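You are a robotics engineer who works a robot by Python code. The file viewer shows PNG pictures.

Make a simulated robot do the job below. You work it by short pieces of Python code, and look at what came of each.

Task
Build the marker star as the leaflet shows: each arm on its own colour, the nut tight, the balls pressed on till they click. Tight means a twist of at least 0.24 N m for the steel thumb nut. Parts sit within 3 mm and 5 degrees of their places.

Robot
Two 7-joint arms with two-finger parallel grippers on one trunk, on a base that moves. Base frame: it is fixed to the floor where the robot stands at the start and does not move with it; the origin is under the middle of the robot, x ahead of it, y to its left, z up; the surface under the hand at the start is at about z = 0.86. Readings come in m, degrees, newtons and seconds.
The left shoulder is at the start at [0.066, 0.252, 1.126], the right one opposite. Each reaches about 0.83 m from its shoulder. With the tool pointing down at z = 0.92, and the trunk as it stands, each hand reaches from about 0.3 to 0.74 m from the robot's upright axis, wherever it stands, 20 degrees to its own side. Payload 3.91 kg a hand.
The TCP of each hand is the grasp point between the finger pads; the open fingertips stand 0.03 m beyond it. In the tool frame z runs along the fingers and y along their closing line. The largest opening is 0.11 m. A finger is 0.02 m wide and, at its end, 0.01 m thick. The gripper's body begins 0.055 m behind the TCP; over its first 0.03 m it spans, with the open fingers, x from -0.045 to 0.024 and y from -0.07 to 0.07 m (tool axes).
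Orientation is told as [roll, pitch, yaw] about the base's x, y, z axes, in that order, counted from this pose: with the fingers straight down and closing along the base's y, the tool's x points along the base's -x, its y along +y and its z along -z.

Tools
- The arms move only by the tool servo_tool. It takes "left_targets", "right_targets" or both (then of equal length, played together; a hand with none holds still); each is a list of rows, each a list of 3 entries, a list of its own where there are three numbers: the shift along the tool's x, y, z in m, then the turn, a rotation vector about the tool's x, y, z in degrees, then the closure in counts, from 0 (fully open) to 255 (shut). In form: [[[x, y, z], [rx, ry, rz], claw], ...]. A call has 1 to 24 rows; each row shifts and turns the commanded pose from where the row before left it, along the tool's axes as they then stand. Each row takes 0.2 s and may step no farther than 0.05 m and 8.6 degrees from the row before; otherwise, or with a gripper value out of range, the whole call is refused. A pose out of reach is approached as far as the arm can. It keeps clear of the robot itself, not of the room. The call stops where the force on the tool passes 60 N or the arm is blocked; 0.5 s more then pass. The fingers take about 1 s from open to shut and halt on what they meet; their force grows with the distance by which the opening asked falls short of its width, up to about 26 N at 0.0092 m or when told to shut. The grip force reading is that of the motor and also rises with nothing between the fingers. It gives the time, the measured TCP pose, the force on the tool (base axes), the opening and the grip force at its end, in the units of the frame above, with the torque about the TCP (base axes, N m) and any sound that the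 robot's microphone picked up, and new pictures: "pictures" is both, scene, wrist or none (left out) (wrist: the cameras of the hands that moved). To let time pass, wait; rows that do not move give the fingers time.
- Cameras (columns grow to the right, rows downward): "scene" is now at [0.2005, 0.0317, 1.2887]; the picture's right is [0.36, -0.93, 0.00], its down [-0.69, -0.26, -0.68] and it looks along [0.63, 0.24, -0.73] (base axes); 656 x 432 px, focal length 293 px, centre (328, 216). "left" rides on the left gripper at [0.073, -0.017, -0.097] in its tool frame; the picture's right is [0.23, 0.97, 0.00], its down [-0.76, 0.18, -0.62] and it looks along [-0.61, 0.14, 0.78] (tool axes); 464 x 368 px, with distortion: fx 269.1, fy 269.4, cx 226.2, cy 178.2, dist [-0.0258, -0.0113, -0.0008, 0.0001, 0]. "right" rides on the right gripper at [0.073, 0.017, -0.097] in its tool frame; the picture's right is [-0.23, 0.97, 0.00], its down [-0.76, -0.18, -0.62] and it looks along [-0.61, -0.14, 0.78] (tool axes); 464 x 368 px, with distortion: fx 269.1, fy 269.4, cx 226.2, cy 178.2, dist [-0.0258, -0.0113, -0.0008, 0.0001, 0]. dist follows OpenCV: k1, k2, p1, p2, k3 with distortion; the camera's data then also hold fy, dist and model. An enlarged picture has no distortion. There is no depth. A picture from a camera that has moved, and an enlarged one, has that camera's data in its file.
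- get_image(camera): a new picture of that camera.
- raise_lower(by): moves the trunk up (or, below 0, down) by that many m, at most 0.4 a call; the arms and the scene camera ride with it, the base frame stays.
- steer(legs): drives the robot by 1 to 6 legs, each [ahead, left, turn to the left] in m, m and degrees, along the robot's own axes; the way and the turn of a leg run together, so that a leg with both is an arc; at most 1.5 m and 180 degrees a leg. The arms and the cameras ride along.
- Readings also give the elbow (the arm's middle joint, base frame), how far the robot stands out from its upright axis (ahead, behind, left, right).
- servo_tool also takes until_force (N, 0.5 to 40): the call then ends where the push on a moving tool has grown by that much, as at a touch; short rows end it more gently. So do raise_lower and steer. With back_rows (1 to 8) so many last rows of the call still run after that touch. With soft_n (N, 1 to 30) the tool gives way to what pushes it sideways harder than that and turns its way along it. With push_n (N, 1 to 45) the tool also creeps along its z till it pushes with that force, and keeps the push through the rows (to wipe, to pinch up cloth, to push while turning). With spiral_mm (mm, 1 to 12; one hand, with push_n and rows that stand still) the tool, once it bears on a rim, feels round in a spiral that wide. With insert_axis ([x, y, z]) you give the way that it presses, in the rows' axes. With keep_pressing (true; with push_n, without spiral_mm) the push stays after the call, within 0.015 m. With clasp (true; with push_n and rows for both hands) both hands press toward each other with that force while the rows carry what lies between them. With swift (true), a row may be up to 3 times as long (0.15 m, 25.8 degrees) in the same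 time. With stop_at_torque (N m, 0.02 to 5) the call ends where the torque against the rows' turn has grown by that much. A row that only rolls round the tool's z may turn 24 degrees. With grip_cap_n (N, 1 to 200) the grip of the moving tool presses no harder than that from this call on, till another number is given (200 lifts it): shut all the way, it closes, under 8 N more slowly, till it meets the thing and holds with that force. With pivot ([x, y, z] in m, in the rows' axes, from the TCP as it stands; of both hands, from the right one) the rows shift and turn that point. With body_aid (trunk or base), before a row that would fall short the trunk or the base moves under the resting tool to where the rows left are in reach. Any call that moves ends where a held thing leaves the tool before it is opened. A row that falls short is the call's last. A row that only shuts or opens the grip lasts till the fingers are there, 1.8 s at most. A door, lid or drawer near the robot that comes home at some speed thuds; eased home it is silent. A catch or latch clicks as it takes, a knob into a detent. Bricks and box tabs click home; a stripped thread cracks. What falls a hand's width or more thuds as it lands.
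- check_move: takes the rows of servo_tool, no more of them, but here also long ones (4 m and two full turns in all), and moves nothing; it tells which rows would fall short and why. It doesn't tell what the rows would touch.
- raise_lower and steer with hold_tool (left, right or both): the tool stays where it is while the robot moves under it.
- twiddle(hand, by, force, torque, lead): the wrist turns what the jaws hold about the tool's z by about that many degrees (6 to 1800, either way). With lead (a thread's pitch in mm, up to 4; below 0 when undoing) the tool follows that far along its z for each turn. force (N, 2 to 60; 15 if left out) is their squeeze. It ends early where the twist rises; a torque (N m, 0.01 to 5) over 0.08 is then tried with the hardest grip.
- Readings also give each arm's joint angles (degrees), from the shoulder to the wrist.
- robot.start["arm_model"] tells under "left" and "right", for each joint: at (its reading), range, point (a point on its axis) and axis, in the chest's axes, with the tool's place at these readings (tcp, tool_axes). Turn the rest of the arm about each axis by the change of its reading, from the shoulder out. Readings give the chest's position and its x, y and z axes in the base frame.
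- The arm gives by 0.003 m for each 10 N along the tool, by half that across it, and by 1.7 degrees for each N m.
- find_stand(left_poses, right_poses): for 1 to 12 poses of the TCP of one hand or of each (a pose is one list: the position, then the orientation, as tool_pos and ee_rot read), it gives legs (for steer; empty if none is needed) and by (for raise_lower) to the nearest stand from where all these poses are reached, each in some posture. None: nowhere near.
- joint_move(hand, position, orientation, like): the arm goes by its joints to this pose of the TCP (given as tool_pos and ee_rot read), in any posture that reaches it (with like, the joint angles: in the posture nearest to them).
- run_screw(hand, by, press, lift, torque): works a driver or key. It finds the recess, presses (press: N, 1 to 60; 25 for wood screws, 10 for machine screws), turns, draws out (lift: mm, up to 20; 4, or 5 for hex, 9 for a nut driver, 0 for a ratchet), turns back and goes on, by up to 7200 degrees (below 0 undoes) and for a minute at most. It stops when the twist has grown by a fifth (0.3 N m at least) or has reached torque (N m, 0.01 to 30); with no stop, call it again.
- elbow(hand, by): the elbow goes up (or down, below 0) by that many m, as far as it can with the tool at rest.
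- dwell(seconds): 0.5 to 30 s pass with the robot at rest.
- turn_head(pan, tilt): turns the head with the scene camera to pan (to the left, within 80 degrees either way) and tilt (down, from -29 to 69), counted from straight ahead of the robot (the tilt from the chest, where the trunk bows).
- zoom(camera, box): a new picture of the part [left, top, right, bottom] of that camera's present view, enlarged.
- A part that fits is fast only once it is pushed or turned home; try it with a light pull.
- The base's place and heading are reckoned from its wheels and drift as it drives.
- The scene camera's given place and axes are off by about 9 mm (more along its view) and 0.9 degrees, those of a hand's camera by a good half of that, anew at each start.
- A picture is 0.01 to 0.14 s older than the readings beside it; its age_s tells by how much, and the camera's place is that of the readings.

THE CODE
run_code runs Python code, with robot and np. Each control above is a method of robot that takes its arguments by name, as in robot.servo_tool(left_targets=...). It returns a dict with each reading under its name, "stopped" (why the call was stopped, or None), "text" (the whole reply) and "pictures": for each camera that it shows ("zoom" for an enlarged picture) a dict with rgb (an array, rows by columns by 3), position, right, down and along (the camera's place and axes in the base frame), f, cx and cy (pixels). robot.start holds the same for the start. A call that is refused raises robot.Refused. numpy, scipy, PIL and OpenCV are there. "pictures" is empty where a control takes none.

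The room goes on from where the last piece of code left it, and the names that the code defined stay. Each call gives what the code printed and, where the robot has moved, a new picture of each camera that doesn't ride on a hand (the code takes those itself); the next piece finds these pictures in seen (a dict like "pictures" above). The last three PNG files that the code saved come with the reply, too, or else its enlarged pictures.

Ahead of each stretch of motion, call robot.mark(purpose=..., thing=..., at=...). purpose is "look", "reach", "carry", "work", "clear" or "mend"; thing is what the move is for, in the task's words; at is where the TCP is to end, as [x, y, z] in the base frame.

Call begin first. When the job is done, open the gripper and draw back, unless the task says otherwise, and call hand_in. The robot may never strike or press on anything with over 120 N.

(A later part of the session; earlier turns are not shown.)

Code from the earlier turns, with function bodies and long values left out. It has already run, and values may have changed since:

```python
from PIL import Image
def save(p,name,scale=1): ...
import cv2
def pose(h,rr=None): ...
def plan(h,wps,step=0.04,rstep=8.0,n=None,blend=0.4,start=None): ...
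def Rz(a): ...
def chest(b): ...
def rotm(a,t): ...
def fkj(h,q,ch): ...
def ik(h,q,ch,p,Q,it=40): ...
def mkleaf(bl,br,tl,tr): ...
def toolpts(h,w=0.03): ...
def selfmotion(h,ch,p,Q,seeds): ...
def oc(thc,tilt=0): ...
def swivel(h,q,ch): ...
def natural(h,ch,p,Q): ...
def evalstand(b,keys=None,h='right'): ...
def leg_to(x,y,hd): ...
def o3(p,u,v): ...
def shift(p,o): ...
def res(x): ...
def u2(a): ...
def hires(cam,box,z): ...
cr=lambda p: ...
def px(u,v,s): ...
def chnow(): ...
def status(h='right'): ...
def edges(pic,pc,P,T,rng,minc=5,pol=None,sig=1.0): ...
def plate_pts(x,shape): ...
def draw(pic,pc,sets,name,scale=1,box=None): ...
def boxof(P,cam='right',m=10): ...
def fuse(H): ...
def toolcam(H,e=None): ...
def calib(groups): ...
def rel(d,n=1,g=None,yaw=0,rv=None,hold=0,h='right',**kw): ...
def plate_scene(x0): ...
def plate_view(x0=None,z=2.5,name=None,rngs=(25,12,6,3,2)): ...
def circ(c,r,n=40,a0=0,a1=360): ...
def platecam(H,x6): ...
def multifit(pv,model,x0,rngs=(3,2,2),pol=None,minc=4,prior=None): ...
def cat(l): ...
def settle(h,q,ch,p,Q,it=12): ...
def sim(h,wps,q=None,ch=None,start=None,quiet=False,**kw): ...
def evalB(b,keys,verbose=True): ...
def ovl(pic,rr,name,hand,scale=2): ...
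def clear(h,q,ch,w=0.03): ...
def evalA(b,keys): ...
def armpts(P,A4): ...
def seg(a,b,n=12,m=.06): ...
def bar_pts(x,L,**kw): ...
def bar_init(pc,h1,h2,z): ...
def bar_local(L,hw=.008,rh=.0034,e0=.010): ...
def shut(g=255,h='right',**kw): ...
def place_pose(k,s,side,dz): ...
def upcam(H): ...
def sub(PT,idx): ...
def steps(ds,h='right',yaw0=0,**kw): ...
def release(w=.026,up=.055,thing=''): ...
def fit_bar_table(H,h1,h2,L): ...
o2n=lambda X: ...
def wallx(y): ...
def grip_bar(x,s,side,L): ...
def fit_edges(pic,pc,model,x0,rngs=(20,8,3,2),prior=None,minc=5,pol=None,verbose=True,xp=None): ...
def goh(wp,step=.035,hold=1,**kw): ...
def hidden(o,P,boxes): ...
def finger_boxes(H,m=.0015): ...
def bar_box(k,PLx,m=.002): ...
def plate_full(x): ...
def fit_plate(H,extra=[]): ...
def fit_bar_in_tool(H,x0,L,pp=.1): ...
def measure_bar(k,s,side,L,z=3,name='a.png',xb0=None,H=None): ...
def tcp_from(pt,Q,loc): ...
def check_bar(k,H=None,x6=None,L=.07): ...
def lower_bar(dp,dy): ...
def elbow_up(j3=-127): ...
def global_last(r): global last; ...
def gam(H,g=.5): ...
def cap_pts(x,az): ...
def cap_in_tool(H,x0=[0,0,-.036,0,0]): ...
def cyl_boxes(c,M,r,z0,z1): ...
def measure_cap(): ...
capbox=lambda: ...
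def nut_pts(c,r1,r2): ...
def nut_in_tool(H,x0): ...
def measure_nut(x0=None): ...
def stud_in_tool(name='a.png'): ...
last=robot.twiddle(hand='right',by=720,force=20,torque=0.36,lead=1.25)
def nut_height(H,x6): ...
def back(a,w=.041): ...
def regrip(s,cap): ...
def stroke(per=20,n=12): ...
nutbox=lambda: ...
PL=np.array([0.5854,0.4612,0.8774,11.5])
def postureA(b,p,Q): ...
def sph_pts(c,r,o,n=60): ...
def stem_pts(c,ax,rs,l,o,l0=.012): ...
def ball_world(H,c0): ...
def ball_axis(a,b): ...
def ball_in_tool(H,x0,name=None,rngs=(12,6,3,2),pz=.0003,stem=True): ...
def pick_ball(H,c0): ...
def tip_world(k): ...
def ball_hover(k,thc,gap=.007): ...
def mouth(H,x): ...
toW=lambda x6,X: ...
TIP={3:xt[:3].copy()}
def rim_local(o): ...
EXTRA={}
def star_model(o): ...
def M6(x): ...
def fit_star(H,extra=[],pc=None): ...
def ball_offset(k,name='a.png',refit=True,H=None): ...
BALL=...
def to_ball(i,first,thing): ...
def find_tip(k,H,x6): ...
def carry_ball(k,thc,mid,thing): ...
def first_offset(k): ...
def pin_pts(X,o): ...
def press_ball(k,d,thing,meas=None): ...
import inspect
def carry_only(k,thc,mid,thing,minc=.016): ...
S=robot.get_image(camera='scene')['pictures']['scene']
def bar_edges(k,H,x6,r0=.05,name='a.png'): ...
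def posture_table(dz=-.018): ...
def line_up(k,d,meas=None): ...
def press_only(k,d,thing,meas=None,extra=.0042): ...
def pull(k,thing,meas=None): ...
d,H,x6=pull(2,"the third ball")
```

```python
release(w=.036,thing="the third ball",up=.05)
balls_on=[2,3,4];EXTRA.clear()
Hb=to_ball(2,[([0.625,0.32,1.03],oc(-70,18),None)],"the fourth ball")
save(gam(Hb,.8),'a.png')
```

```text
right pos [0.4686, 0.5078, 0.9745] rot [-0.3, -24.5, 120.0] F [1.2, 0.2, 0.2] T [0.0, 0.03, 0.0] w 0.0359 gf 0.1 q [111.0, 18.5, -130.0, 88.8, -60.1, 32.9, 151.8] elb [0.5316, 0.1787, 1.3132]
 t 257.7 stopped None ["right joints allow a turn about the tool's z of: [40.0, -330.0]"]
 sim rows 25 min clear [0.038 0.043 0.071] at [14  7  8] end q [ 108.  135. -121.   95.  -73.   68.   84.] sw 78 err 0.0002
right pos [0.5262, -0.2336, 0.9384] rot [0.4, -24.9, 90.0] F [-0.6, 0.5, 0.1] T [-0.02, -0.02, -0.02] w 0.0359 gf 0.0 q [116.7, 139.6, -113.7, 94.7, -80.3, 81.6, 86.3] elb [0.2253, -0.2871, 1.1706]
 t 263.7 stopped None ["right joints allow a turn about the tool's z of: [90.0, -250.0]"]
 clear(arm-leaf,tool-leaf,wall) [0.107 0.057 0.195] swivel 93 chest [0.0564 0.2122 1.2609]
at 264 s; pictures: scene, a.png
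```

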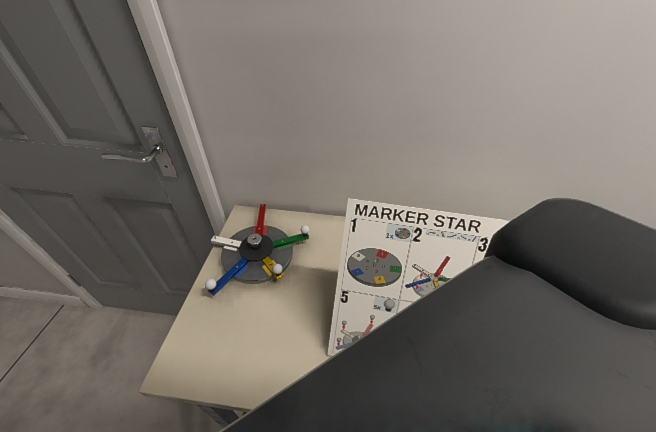

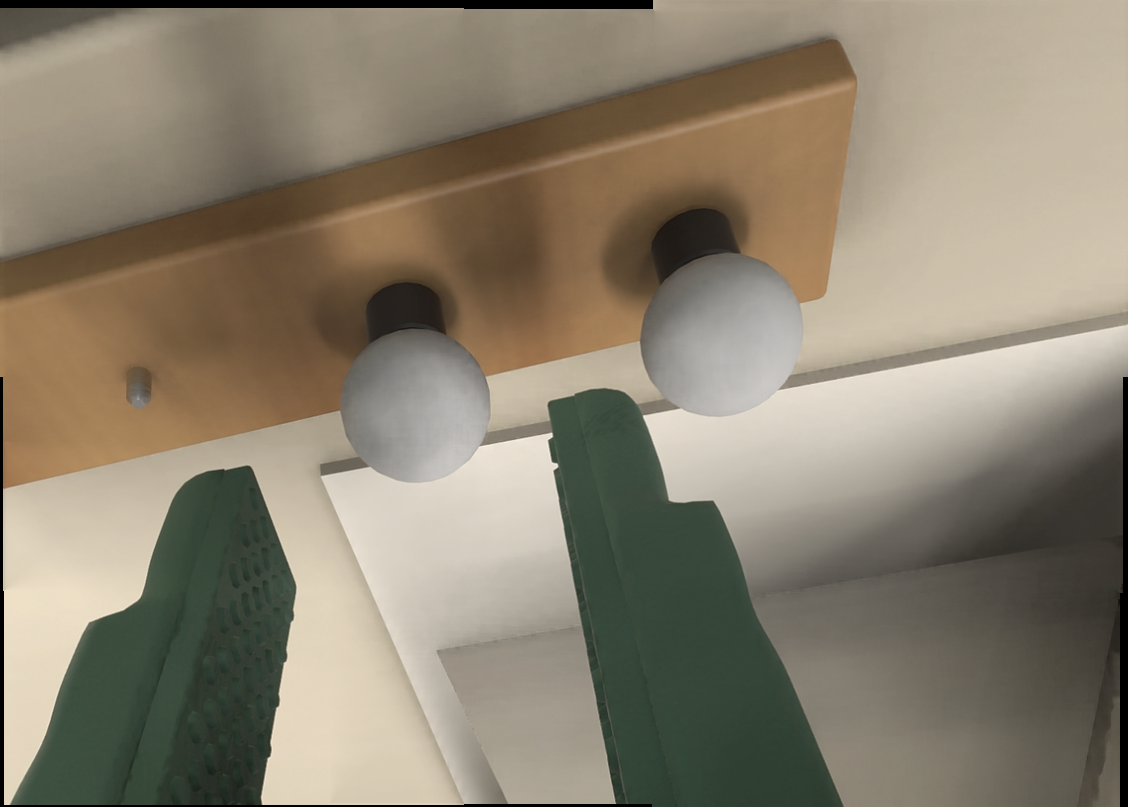

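```python
x2=pick_ball(Hb,BALL[2]);print(x2)
```

```text
fit n 58 of 60 rms 0.21 [ 0.5255 -0.2137  0.8895]
 sim rows 4 min clear [0.098 0.056 0.196] at [3 2 0] end q [ 107.  134. -121.   95.  -72.   66.   83.] sw 76 err 0.0001
right pos [0.5262, -0.2232, 0.9075] rot [-0.1, -24.9, 90.2] F [-0.3, -0.4, 0.6] T [-0.01, 0.01, 0.01] w 0.0321 gf 0.0 q [114.0, 137.5, -120.1, 94.3, -77.7, 72.9, 84.9] elb [0.2339, -0.2919, 1.1798]
 t 264.7 stopped None ["right joints allow a turn about the tool's z of: [90.0, -250.0]"]
 clear(arm-leaf,tool-leaf,wall) [0.097 0.057 0.196] swivel 85 chest [0.0567 0.2123 1.2608]
  ball in tool mm [ -0.86  -0.22 -19.96] axis [-24.9  -0.3] n 121 of 122
right pos [0.5262, -0.2232, 0.9075] rot [-0.1, -24.9, 90.2] F [-0.2, -0.6, -0.4] T [0.02, 0.01, -0.02] w 0.0202 gf 26.0 q [114.0, 137.6, -120.1, 94.3, -77.8, 72.9, 84.9] elb [0.2339, -0.2919, 1.1798]
 t 265.5 stopped None ["right joints allow a turn about the tool's z of: [90.0, -250.0]"]
  ball in tool mm [ -0.64  -0.24 -19.8 ] axis [-24.7  -0.3] n 84 of 88
right pos [0.5261, -0.2229, 0.9444] rot [-0.2, -24.9, 90.2] F [0.5, 0.0, 0.9] T [0.03, 0.03, -0.01] w 0.0202 gf 26.1 q [111.0, 138.5, -113.8, 97.7, -76.2, 76.4, 87.3] elb [0.2275, -0.2912, 1.1917]
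 t 266.6 stopped None ["right joints allow a turn about the tool's z of: [170.0, -260.0]"]
  ball in tool mm [ -0.56  -0.28 -19.66] axis [-24.5   0.1] n 80 of 88
[ -0.0006  -0.0003  -0.0197 -24.4528   0.0715]
at 267 s; pictures: scene, a.png, b.png
```

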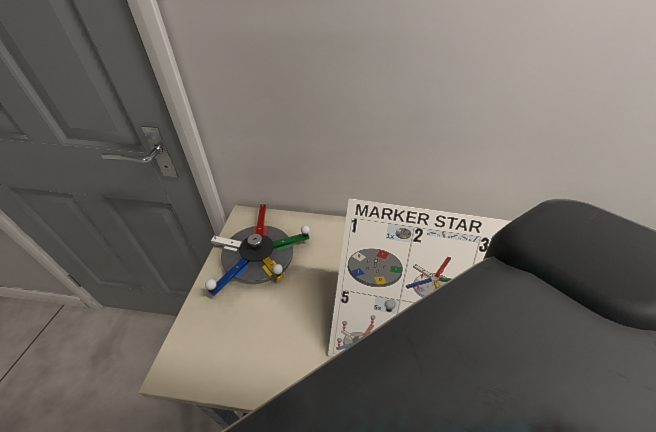

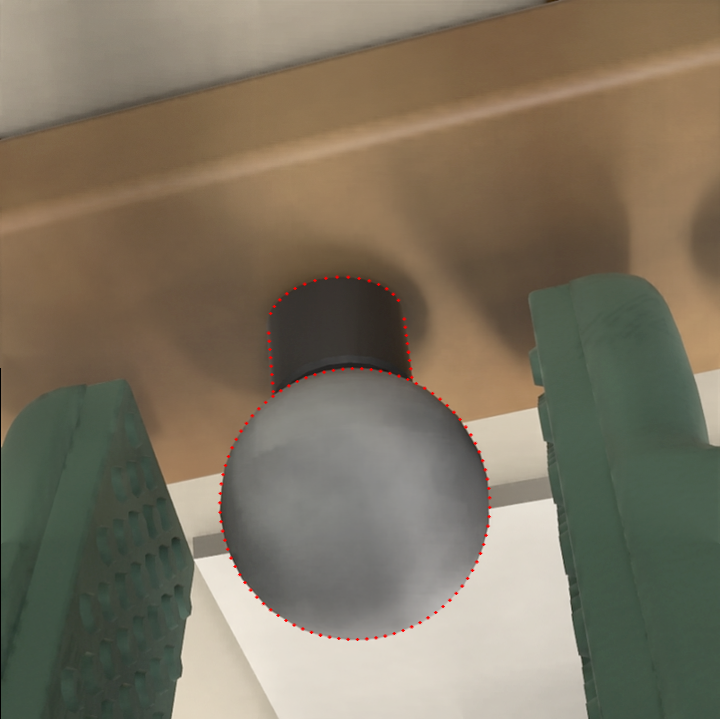

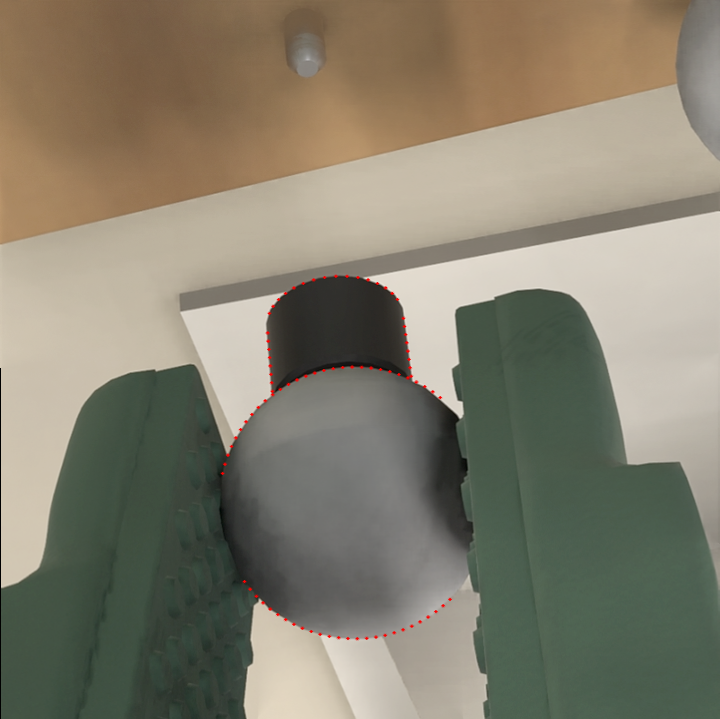

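```python
xbt=np.array([-.00066,-.00025,-.01982,-24.7,-.1])
p,Q=pose('right');ch=chnow()
def table(pp,Qp,q0,ch,j3s=(-140,-130,-120,-112,-105)):
    qs=np.array(selfmotion('right',ch,pp,Qp,[q0]))
    if len(qs)==0: print('   none');return
    for j in j3s:
        x=qs[np.abs(qs[:,2]-j).argmin()];print('    ',x.round(),clear('right',x,ch,.036).round(3))
for thc in (-85,-75,-65,-55):
    pp,Qp=ball_hover(1,thc,.0065)
    wp=[(p+[0.01,-0.005,.07],None,None),([0.60,-0.24,1.04],None,None),([0.65,-0.11,1.06],oc(-90,22),None),([0.635,0.31,1.03],oc(-70,18),None),(pp+[0,0,.055],Qp,None),(pp,Qp,None)]
    print(thc,pp);q,c,er=sim('right',wp+[(pp-[0,0,.016],None,None)],step=.042)
    table(pp-[0,0,.016],Qp,q,ch)
print([j['range'] for j in robot.start['arm_model']['right']['joints']] if 'joints' in robot.start['arm_model']['right'] else robot.start['arm_model']['right'])
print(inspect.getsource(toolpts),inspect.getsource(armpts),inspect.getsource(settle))
```

```text
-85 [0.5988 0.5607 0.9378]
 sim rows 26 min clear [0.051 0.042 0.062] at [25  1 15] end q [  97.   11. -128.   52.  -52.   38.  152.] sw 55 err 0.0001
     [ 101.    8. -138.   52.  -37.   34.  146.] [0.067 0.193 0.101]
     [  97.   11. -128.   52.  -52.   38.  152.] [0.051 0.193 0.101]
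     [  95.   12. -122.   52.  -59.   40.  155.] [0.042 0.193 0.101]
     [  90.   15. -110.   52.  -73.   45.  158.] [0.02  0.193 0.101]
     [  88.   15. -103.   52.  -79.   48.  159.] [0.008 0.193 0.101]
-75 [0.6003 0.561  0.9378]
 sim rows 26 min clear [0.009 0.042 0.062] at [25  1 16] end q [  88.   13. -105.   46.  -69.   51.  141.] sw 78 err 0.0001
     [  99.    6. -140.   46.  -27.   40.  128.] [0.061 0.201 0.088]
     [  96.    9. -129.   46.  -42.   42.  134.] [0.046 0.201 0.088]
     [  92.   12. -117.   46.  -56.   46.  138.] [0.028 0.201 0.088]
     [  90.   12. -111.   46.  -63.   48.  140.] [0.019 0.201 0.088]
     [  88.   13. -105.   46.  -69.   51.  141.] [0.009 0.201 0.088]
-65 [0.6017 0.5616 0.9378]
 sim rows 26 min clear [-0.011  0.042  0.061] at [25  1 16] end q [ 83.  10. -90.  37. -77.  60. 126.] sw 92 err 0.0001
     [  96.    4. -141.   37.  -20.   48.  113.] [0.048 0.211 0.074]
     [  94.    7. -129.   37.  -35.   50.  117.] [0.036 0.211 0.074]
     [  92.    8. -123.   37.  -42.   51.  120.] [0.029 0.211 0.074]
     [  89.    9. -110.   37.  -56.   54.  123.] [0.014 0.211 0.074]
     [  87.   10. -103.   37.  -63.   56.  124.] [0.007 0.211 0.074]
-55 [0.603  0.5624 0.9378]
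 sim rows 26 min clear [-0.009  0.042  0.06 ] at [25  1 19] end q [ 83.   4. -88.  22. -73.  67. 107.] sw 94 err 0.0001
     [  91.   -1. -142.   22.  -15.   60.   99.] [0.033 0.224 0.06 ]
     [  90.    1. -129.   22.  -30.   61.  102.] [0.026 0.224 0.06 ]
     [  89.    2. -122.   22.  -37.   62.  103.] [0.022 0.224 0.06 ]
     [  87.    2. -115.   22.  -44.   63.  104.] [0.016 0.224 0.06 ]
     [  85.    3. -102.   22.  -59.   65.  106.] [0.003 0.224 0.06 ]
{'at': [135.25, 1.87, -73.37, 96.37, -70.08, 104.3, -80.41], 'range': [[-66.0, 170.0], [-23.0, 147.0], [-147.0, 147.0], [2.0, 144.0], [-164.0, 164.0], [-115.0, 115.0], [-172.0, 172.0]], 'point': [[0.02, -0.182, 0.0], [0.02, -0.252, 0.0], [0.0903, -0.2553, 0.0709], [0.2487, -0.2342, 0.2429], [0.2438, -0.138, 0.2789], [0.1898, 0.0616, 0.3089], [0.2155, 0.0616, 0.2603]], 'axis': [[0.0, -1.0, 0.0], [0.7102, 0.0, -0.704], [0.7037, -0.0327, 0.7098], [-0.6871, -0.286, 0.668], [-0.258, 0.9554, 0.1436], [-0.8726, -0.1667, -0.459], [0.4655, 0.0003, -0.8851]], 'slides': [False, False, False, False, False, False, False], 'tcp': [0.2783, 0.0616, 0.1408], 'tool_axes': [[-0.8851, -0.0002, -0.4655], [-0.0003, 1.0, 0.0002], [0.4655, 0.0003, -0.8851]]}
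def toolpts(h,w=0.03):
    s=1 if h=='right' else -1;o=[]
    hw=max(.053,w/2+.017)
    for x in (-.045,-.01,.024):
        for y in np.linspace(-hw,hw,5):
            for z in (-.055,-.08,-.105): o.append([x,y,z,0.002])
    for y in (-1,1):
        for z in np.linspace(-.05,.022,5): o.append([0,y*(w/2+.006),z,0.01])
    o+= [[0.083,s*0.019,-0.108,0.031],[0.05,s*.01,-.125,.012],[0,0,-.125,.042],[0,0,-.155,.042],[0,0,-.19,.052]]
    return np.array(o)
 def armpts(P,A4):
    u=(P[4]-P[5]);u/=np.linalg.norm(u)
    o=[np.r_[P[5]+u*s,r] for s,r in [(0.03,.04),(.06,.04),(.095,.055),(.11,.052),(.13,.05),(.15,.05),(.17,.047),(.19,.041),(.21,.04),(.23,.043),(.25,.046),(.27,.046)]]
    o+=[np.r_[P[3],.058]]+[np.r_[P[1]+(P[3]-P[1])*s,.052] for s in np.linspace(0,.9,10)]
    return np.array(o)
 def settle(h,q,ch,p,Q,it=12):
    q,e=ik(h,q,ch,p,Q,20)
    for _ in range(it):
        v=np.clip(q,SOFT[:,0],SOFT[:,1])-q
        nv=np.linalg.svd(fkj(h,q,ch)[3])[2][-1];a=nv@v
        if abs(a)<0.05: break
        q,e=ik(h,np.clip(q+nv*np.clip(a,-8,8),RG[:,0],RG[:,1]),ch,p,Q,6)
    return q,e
at 267 s; pictures: none, as the robot has not moved
```

```python
H=carry_only(1,-88,[([0.64,0.31,1.035],oc(-80,20),None)],"the fourth ball, onto the white arm",minc=.025)
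if H is not None:
    d,H,x6=first_offset(1)
    pc=cr(H);T=toW(x6,TIP[1]);r=T-pc['position'];m,ax,c=mouth(H,xbt)
    T2=pc['position']+r*((PL[2]+.01795-pc['position'][2])/r[2]);print('by height',((T2-m)*1000).round(2),'nominal',((tip_world(1)+[0,0,.008]-m)*1000).round(2),'ray',r/np.linalg.norm(r))
    posture_table()
```

```text
sim rows 26 min clear [0.056 0.042 0.064] at [25  1 15] end q [  98.   10. -131.   54.  -52.   35.  157.] sw 52 err 0.0001
right pos [0.5988, 0.5596, 0.9369] rot [0.0, -24.8, 91.9] F [-0.2, -1.1, -0.3] T [0.03, -0.02, 0.0] w 0.0202 gf 26.0 q [87.6, 16.8, -100.0, 55.4, -84.6, 49.6, 165.6] elb [0.5223, 0.195, 1.1944]
 t 273.1 stopped None ["right joints allow a turn about the tool's z of: [10.0, -330.0]"]
 clear(arm-leaf,tool-leaf,wall) [0.011 0.185 0.104] swivel 83 chest [0.0563 0.2116 1.2607]
  star fit [ 0.585   0.4602  0.8771 11.7098  0.01    0.1081] n 56 of 73 rms 0.27
  tip white [108.27   0.49  17.95] score 46
  pin top - mouth [-1.85 -0.56 -5.  ] axis [ 0.1 -0.1]
  ball in tool mm [ -0.58  -0.24 -19.8 ] axis [-24.6  -0. ] n 86 of 88
by height [-1.89 -0.92 -4.68] nominal [-0.52  1.12 -4.63] ray [ 0.0823  0.7484 -0.6582]
[ 100.    9. -136.   53.  -44.   33.  153.] [0.061 0.19  0.104]
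[  98.   10. -131.   53.  -51.   35.  156.] [0.053 0.19  0.104]
[  96.   12. -125.   53.  -58.   37.  159.] [0.045 0.19  0.104]
[  94.   13. -119.   53.  -65.   40.  161.] [0.036 0.19  0.104]
[  91.   14. -113.   53.  -72.   42.  162.] [0.025 0.19  0.104]
[  89.   15. -107.   53.  -78.   45.  164.] [0.013 0.19  0.104]
[  86.   16. -100.   53.  -85.   48.  164.] [0.    0.19  0.104]
at 273 s; pictures: scene, b.png, a.png
```

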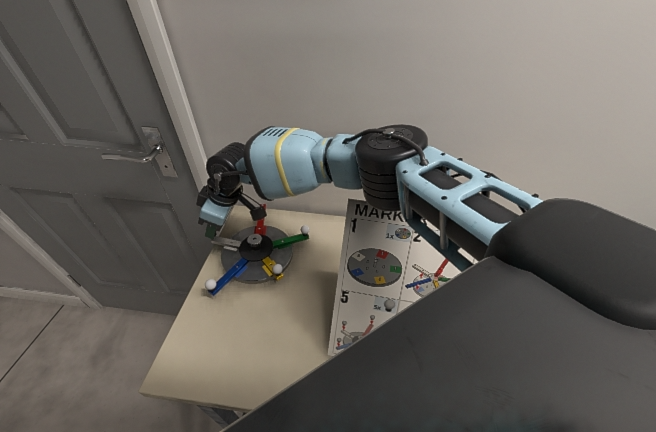

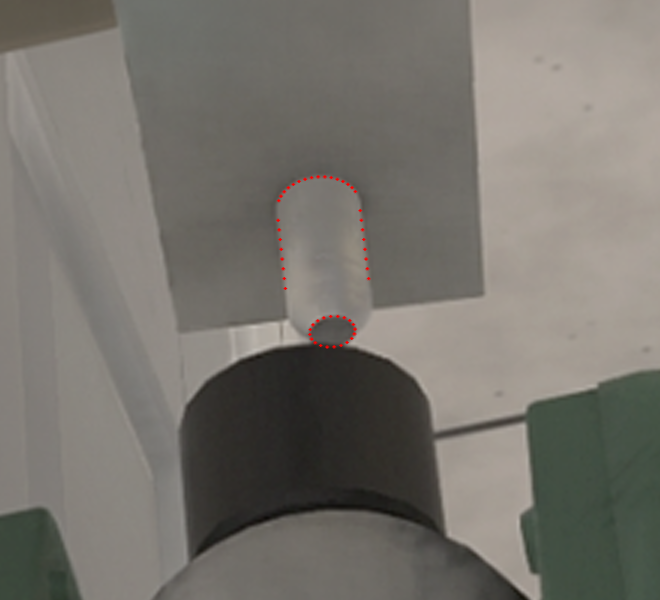

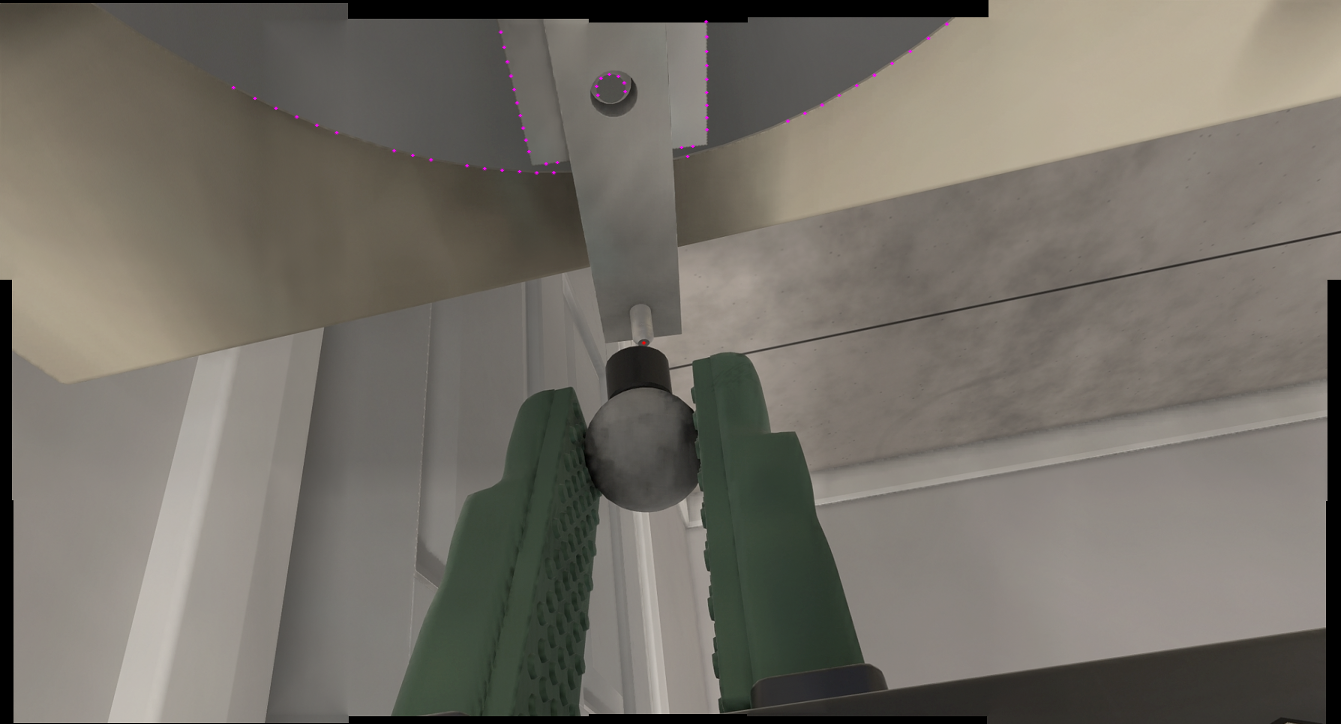

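```python
bar_edges(1,H,x6,r0=.055,name='b.png')
elbow_up(-131)
d,H,x6=ball_offset(1,None,False)
d,H,x6=line_up(1,d)
```

```text
fit n 47 of 49 rms 0.25 [ 0.0003  0.0005  0.0003  0.0005 -0.     -0.0004]
  bar edges mm [ 0.33  0.48  0.26  0.53 -0.01 -0.44]
elbow by 0.058
right pos [0.5988, 0.5598, 0.9371] rot [0.0, -24.8, 91.9] F [-0.3, 0.1, -0.9] T [0.0, -0.03, 0.0] w 0.0202 gf 26.5 q [99.4, 11.3, -129.2, 55.0, -53.3, 36.7, 158.0] elb [0.5152, 0.22, 1.2519]
 t 274.4 stopped None []
 clear(arm-leaf,tool-leaf,wall) [0.062 0.186 0.104] swivel 54 chest [0.0556 0.2118 1.2598]
  star fit [ 0.585   0.4602  0.8773 11.6752 -0.0157  0.0889] n 98 of 114 rms 0.29
  pin top - mouth [-1.85 -0.8  -5.08]
right pos [0.5978, 0.5591, 0.9342] rot [0.0, -24.9, 91.9] F [-0.2, 0.0, -0.6] T [-0.01, -0.03, -0.03] w 0.0202 gf 25.7 q [99.5, 11.4, -129.4, 55.7, -53.7, 36.2, 158.6] elb [0.5144, 0.2165, 1.2515]
 t 275.1 stopped None ["right joints allow a turn about the tool's z of: [20.0, -330.0]"]
 clear(arm-leaf,tool-leaf,wall) [0.062 0.185 0.106] swivel 53 chest [0.0556 0.2116 1.2598]
  star fit [ 0.5855  0.4606  0.8765 11.6928 -0.0169  0.0484] n 95 of 113 rms 0.32
  pin top - mouth [-0.44  0.25 -3.73]
at 275 s; pictures: scene, b.png, a.png
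```

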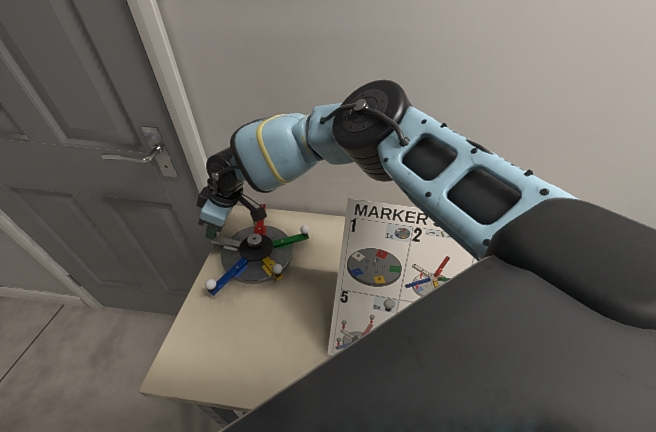

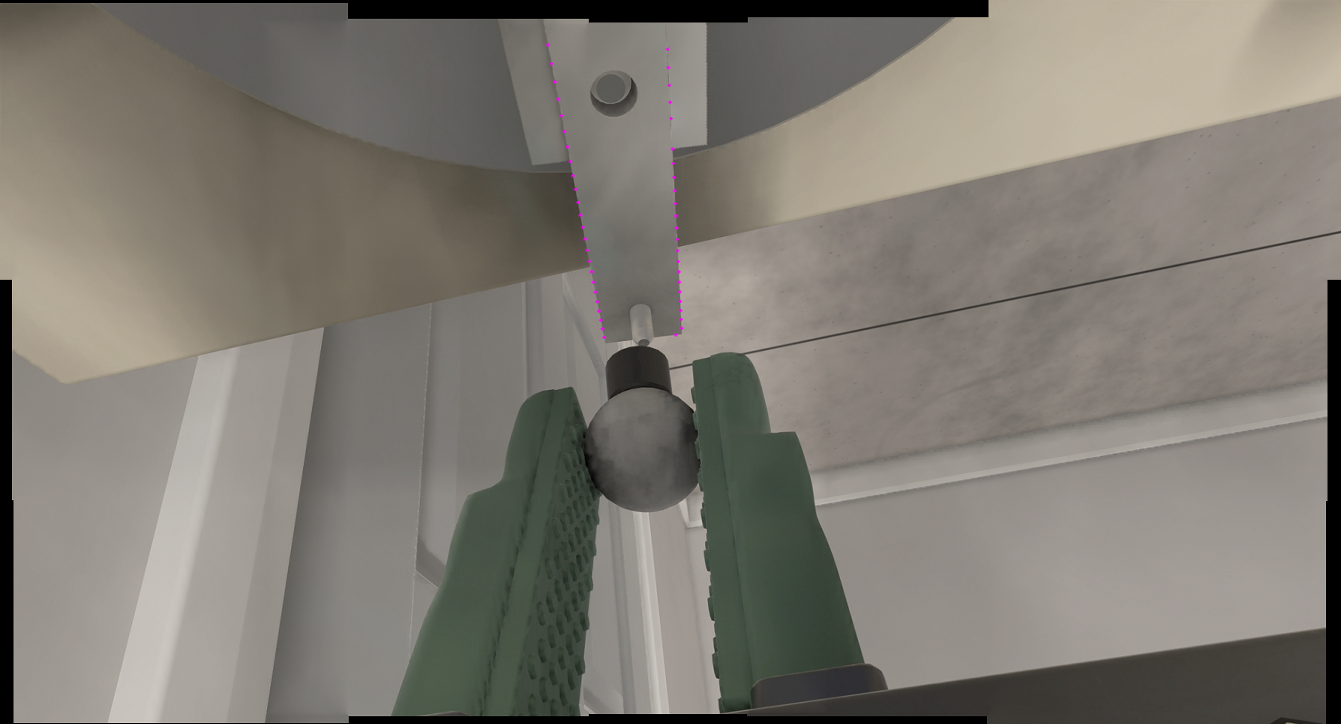

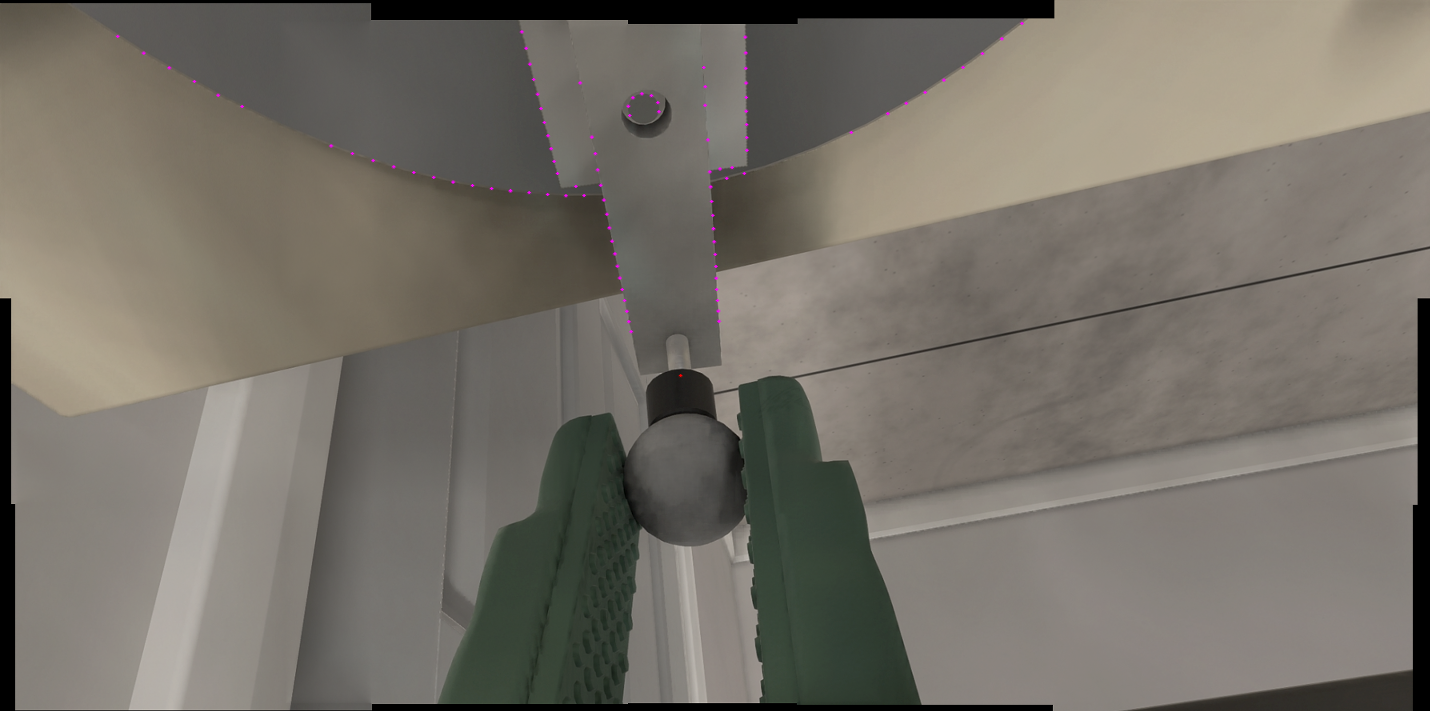

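```python
d,H,x6=press_only(1,np.array([-.00042,.0002,-.0036]),"the fourth ball")
if 'snap' in last['text'] and d[2]>.007:
    d,H,x6=pull(1,"the fourth ball")
```

```text
right pos [0.5967, 0.5584, 0.9235] rot [0.0, -25.0, 91.9] F [-1.8, -2.4, 7.3] T [-0.01, 0.02, 0.05] w 0.0202 gf 26.1 q [97.7, 10.9, -129.0, 54.0, -53.6, 35.7, 157.5] elb [0.514, 0.2223, 1.2412]
 t 277.0 stopped None ["right joints allow a turn about the tool's z of: [20.0, -330.0]", 'heard: snap']
 clear(arm-leaf,tool-leaf,wall) [0.054 0.187 0.107] swivel 54 chest [0.055  0.211  1.2613]
True
  star fit [ 0.5856  0.4606  0.8759 11.6577  0.1396  0.0307] n 106 of 115 rms 0.47
  pin top - mouth [0.02 0.12 7.51]
  ball in tool mm [ -0.68  -0.22 -19.95] axis [-24.9  -0.1] n 78 of 88
  refit: pin top - mouth [-0.01  0.12  7.62] axis deg [ 0.  -0.1]
right pos [0.5967, 0.5585, 0.9235] rot [0.0, -24.9, 91.9] F [-0.2, -1.0, 0.0] T [0.02, -0.01, 0.01] w 0.0202 gf 26.1 q [98.0, 11.0, -129.2, 54.5, -53.7, 35.6, 157.9] elb [0.5125, 0.2226, 1.2407]
 t 277.7 stopped None ["right joints allow a turn about the tool's z of: [20.0, -330.0]"]
  star fit [ 0.5853  0.4607  0.8767 11.6434  0.0922  0.0718] n 103 of 113 rms 0.46
  pin top - mouth [0.04 0.13 7.49]
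at 278 s; pictures: scene, a.png
```

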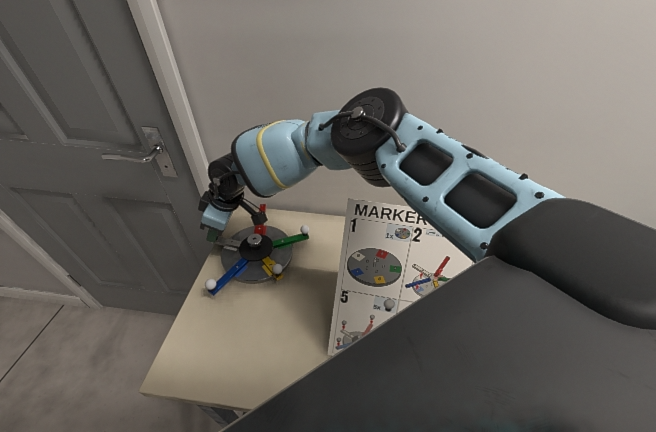

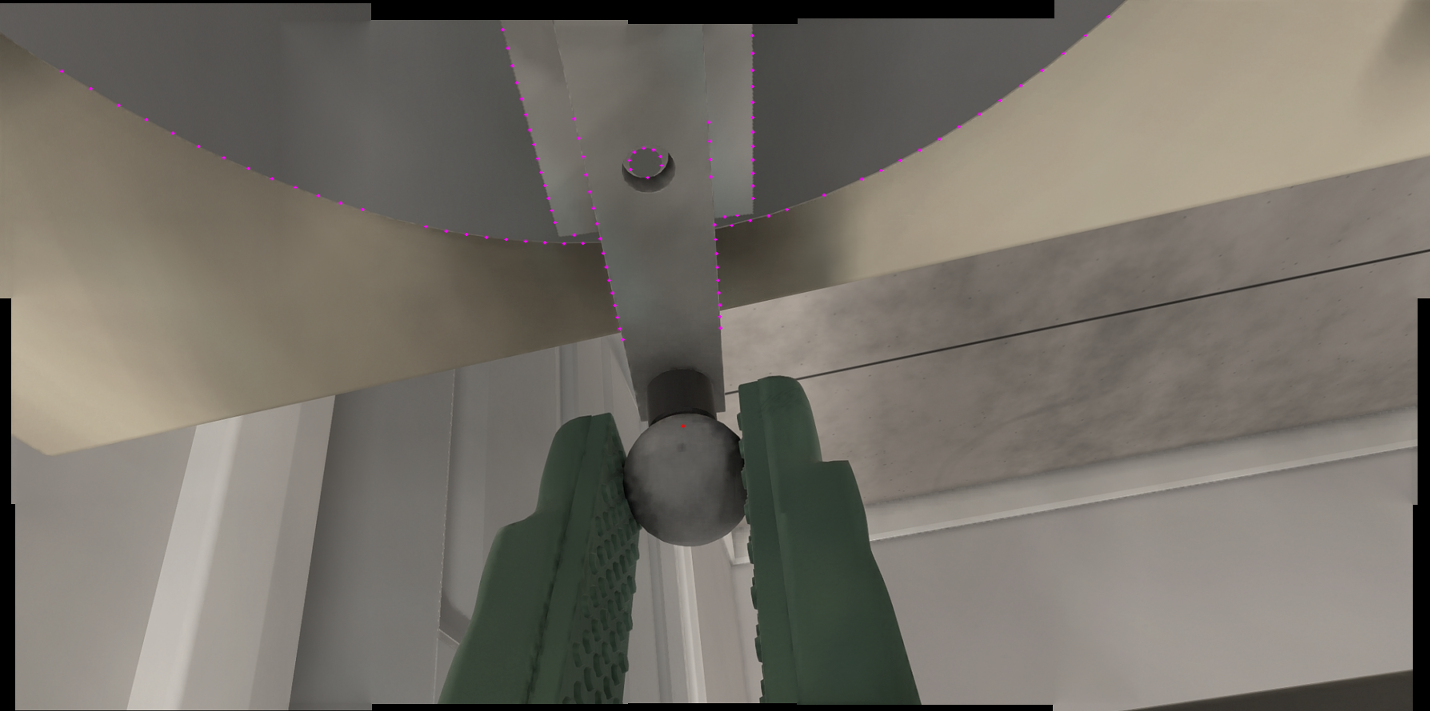

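```python
steps([([0,0,.0017],None),([0,0,0],None),([0,0,0],None)])
d,H,x6=ball_offset(1,'a.png',True)
```

```text
right pos [0.5967, 0.5585, 0.9236] rot [0.0, -24.8, 91.9] F [-0.9, 0.4, -4.8] T [0.01, -0.03, -0.01] w 0.0202 gf 26.7 q [98.2, 10.9, -129.3, 54.5, -53.7, 35.8, 158.0] elb [0.5137, 0.2208, 1.2405]
 t 278.4 stopped None ["right joints allow a turn about the tool's z of: [20.0, -330.0]"]
  star fit [ 0.5851  0.4602  0.8765 11.6082  0.1387  0.0877] n 104 of 114 rms 0.51
  pin top - mouth [0.03 0.19 7.42]
  ball in tool mm [ -0.68  -0.22 -19.95] axis [-24.7  -0.1] n 80 of 88
  refit: pin top - mouth [-0.    0.1   7.53] axis deg [ 0.1 -0.1]
at 278 s; pictures: scene, a.png
```

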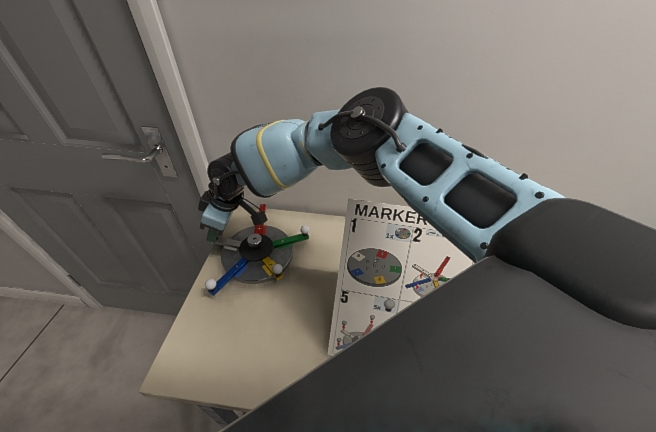

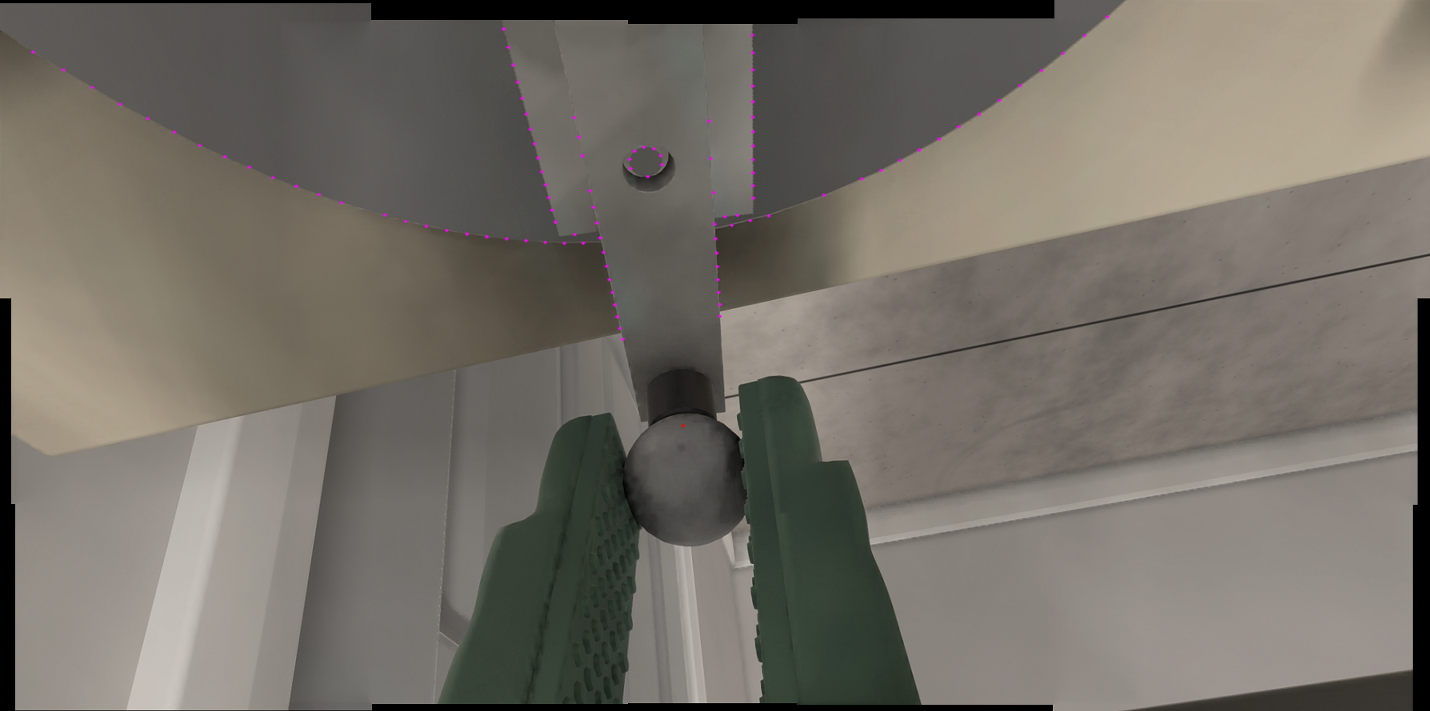

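```python
ch=chnow();q0=np.array(last['right_joint angles'])
pp,Qp=ball_hover(0,180,.0065);print(pp,wallx(.49),wallx(.3),wallx(0))
mid=[([0.64,0.29,1.06],oc(-75,15),None),([0.59,0.37,1.075],oc(-10,0),None),([0.595,0.44,1.075],oc(70,3),None),([0.645,0.48,1.06],oc(140,16),None),(pp+[-.012,0,.08],Qp,None)]
st=(np.array([0.65,-0.11,1.06]),oc(-90,22))
qq=np.array([116,125,-112,88,-76,86,92.])
def sm(p_,Q_,q):
    qs=np.array(selfmotion('right',ch,p_,Q_,[q]));return qs
pl=plan('right',mid+[(pp,Qp,None),(pp-[0,0,.016],None,None)],start=st,step=.042);print(len(pl))
for i,(p_,Q_,g_) in enumerate(pl):
    qq,e=ik('right',qq,ch,p_,Q_,30)
    if i%3==0 or i>len(pl)-5:
        qs=sm(p_,Q_,qq);o=[]
        for j in(-135,-120,-105,-90):
            x=qs[np.abs(qs[:,2]-j).argmin()];o.append((int(x[2]),int(clear('right',x,ch,.02)[0]*1000)))
        print(i,p_.round(3),qq.round(),(clear('right',qq,ch,.02)*1000).round(),o,round(e,4))
```

```text
[0.7206 0.4903 0.9378] 0.7610009999999999 0.7653709999999999 0.7722709999999999
46
0 [ 0.649 -0.087  1.06 ] [ 116.  115. -103.  100.  -77.   84.  116.] [65. 80. 70.] [(-121, 1), (-119, 14), (-103, 65), (-90, 82)] 0.0
3 [0.646 0.036 1.06 ] [ 115.  102. -108.  109.  -79.   77.  132.] [68. 70. 66.] [(-135, 24), (-119, 57), (-107, 68), (-89, 81)] 0.0
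6 [0.643 0.16  1.06 ] [ 114.   83. -110.  109.  -80.   71.  145.] [84. 61. 63.] [(-132, 101), (-117, 88), (-103, 79), (-88, 70)] 0.0
9 [0.636 0.259 1.061] [ 112.   65. -110.  102.  -78.   68.  150.] [106.  54.  65.] [(-132, 125), (-117, 117), (-102, 95), (-88, 71)] 0.0
12 [0.623 0.316 1.065] [ 111.   53. -109.   96.  -77.   72.  134.] [113.  60.  71.] [(-136, 134), (-123, 127), (-102, 99), (-87, 73)] 0.0
15 [0.606 0.345 1.07 ] [ 111.   46. -109.   94.  -78.   77.  116.] [116.  66.  61.] [(-135, 134), (-122, 125), (-101, 104), (-87, 75)] 0.0
18 [0.594 0.371 1.074] [ 111.   40. -108.   91.  -80.   80.   97.] [115.  72.  59.] [(-134, 136), (-121, 126), (-108, 115), (-87, 77)] 0.0
21 [0.592 0.393 1.075] [ 109.   36. -107.   87.  -79.   82.   73.] [120.  85.  54.] [(-132, 141), (-119, 130), (-106, 119), (-92, 90)] 0.0
24 [0.593 0.414 1.075] [ 108.   32. -105.   81.  -79.   84.   48.] [118. 114.  60.] [(-136, 152), (-118, 137), (-105, 117), (-91, 87)] 0.0
27 [0.597 0.433 1.074] [ 106.   28. -104.   75.  -79.   85.   23.] [114. 150.  76.] [(-135, 159), (-117, 141), (-103, 114), (-90, 81)] 0.0
30 [0.608 0.449 1.071] [ 105.   22. -104.   66.  -81.   89.   -3.] [110. 161.  98.] [(-136, 165), (-117, 139), (-104, 110), (-90, 77)] 0.0
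33 [0.624 0.463 1.066] [ 104.   17. -105.   58.  -84.   90.  -28.] [105. 168.  77.] [(-138, 167), (-118, 132), (-105, 104), (-91, 75)] 0.0
36 [0.641 0.476 1.06 ] [ 104.   13. -107.   52.  -88.   89.  -54.] [100. 189.  60.] [(-133, 147), (-120, 124), (-107, 99), (-86, 60)] 0.0
39 [0.671 0.484 1.043] [ 102.   12. -110.   51.  -94.   82.  -76.] [ 91. 215.  44.] [(-136, 136), (-123, 114), (-102, 78), (-89, 52)] 0.0
42 [0.706 0.49  1.014] [ 100.   14. -112.   50. -100.   70.  -97.] [ 74. 214.  33.] [(-132, 108), (-118, 86), (-105, 62), (-91, 36)] 0.0
43 [0.714 0.49  0.981] [  96.   12. -112.   45. -100.   67.  -99.] [ 53. 211.  26.] [(-132, 82), (-119, 63), (-105, 42), (-91, 19)] 0.0
44 [0.72 0.49 0.94] [  91.    9. -113.   37. -100.   63. -102.] [ 26. 212.  20.] [(-133, 49), (-119, 34), (-105, 18), (-91, 2)] 0.0002
45 [0.721 0.49  0.922] [  88.    7. -113.   33. -100.   61. -104.] [ 16. 214.  19.] [(-133, 35), (-119, 22), (-105, 8), (-91, -10)] 0.0
at 278 s; pictures: none, as the robot has not moved
```

```python
release(w=.036,thing="the fourth ball",up=.05)
balls_on=[1,2,3,4];EXTRA.clear()
Hb=to_ball(1,[([0.638,0.31,1.04],oc(-78,20),None)],"the fifth ball")
save(gam(Hb,.8),'a.png')
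```

```text
right pos [0.5976, 0.5592, 0.9743] rot [0.1, -24.7, 91.8] F [-1.3, -0.1, -0.4] T [0.04, 0.03, 0.01] w 0.0361 gf 0.1 q [104.6, 12.7, -129.4, 59.6, -53.4, 38.4, 160.7] elb [0.5189, 0.2072, 1.2771]
 t 281.1 stopped None ["right joints allow a turn about the tool's z of: [20.0, -340.0]"]
 sim rows 26 min clear [0.039 0.039 0.065] at [14 25  7] end q [  90.  135. -123.  101.  -60.   53.   77.] sw 59 err 0.0002
right pos [0.481, -0.2354, 0.9381] rot [-0.1, -25.1, 90.1] F [0.0, -0.6, -0.6] T [-0.01, 0.01, 0.02] w 0.0361 gf 0.1 q [106.2, 144.2, -114.6, 101.2, -75.0, 73.8, 83.4] elb [0.1917, -0.2951, 1.2083]
 t 287.6 stopped None ["right joints allow a turn about the tool's z of: [180.0, -250.0]"]
 clear(arm-leaf,tool-leaf,wall) [0.117 0.053 0.24 ] swivel 82 chest [0.0563 0.2111 1.2612]
at 288 s; pictures: scene, a.png
```

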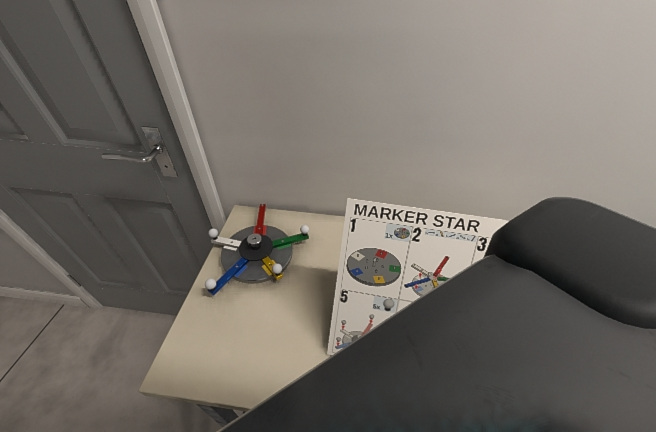

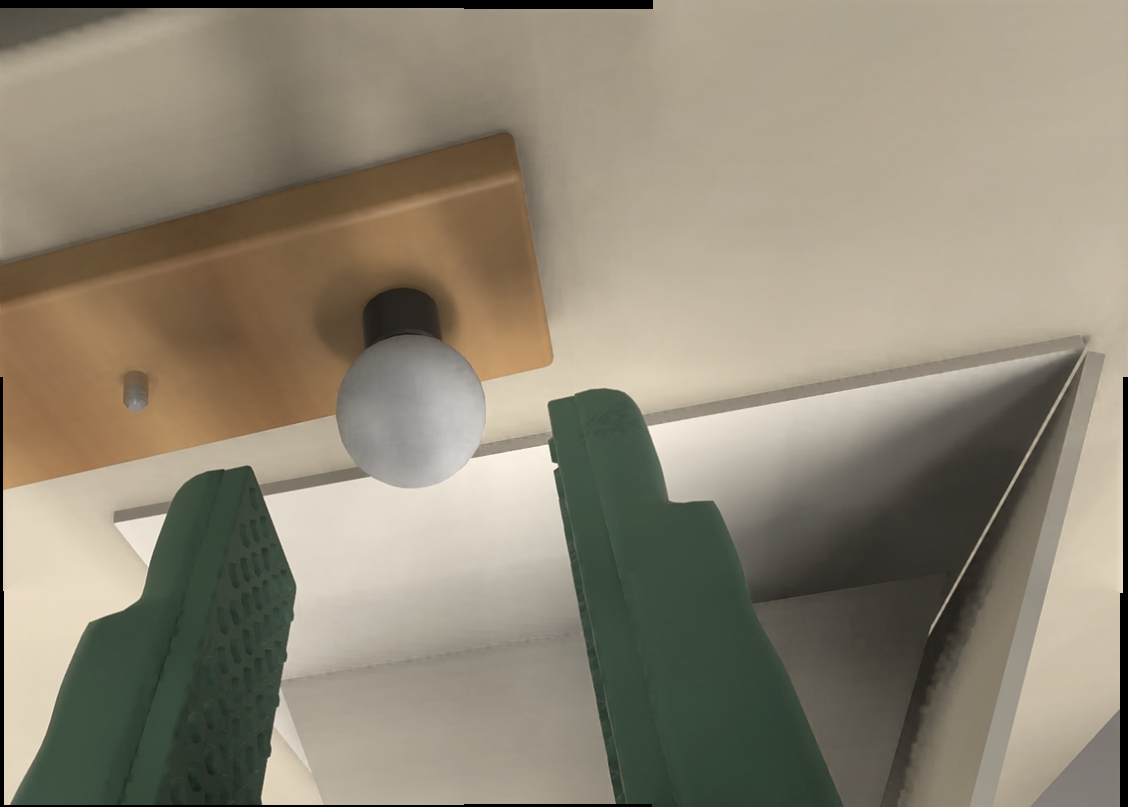

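```python
S2=robot.get_image(camera='scene')['pictures']['scene']
def reg(A,B,box):
    a=cv2.cvtColor(A['rgb'],cv2.COLOR_RGB2GRAY).astype(np.float32);b=cv2.cvtColor(B['rgb'],cv2.COLOR_RGB2GRAY).astype(np.float32)
    M=np.array([[1,0,box[0]],[0,1,box[1]]],np.float32)
    cc,M=cv2.findTransformECC(a[box[1]:box[3],box[0]:box[2]],b,M,cv2.MOTION_TRANSLATION,(3,100,1e-6),None,3)
    return (M[:,2]-box[:2]).round(2),round(cc,3)
for n,b in [('handle',[95,120,185,180]),('table corner',[135,370,190,405]),('leaf top',[350,200,410,222]),('leaf disc',[346,245,404,290]),('leaf low',[332,290,385,330]),('green ball',[290,222,315,246])]:
    print(n,reg(S,S2,b))
Image.fromarray(np.hstack([S['rgb'][180:370,310:520],S2['rgb'][180:370,310:520]])).resize((1260,570),Image.BICUBIC).save('a.png')
```

```text
handle (array([-0.07, -0.03]), 0.992)
table corner (array([-0. , -0.9]), 0.996)
leaf top (array([-1.11,  0.07]), 0.714)
leaf disc (array([-0.91, -0.44]), 0.987)
leaf low (array([-0.78, -0.69]), 0.936)
green ball (array([-1.6 , -0.28]), 0.913)
at 288 s; pictures: a.png
```

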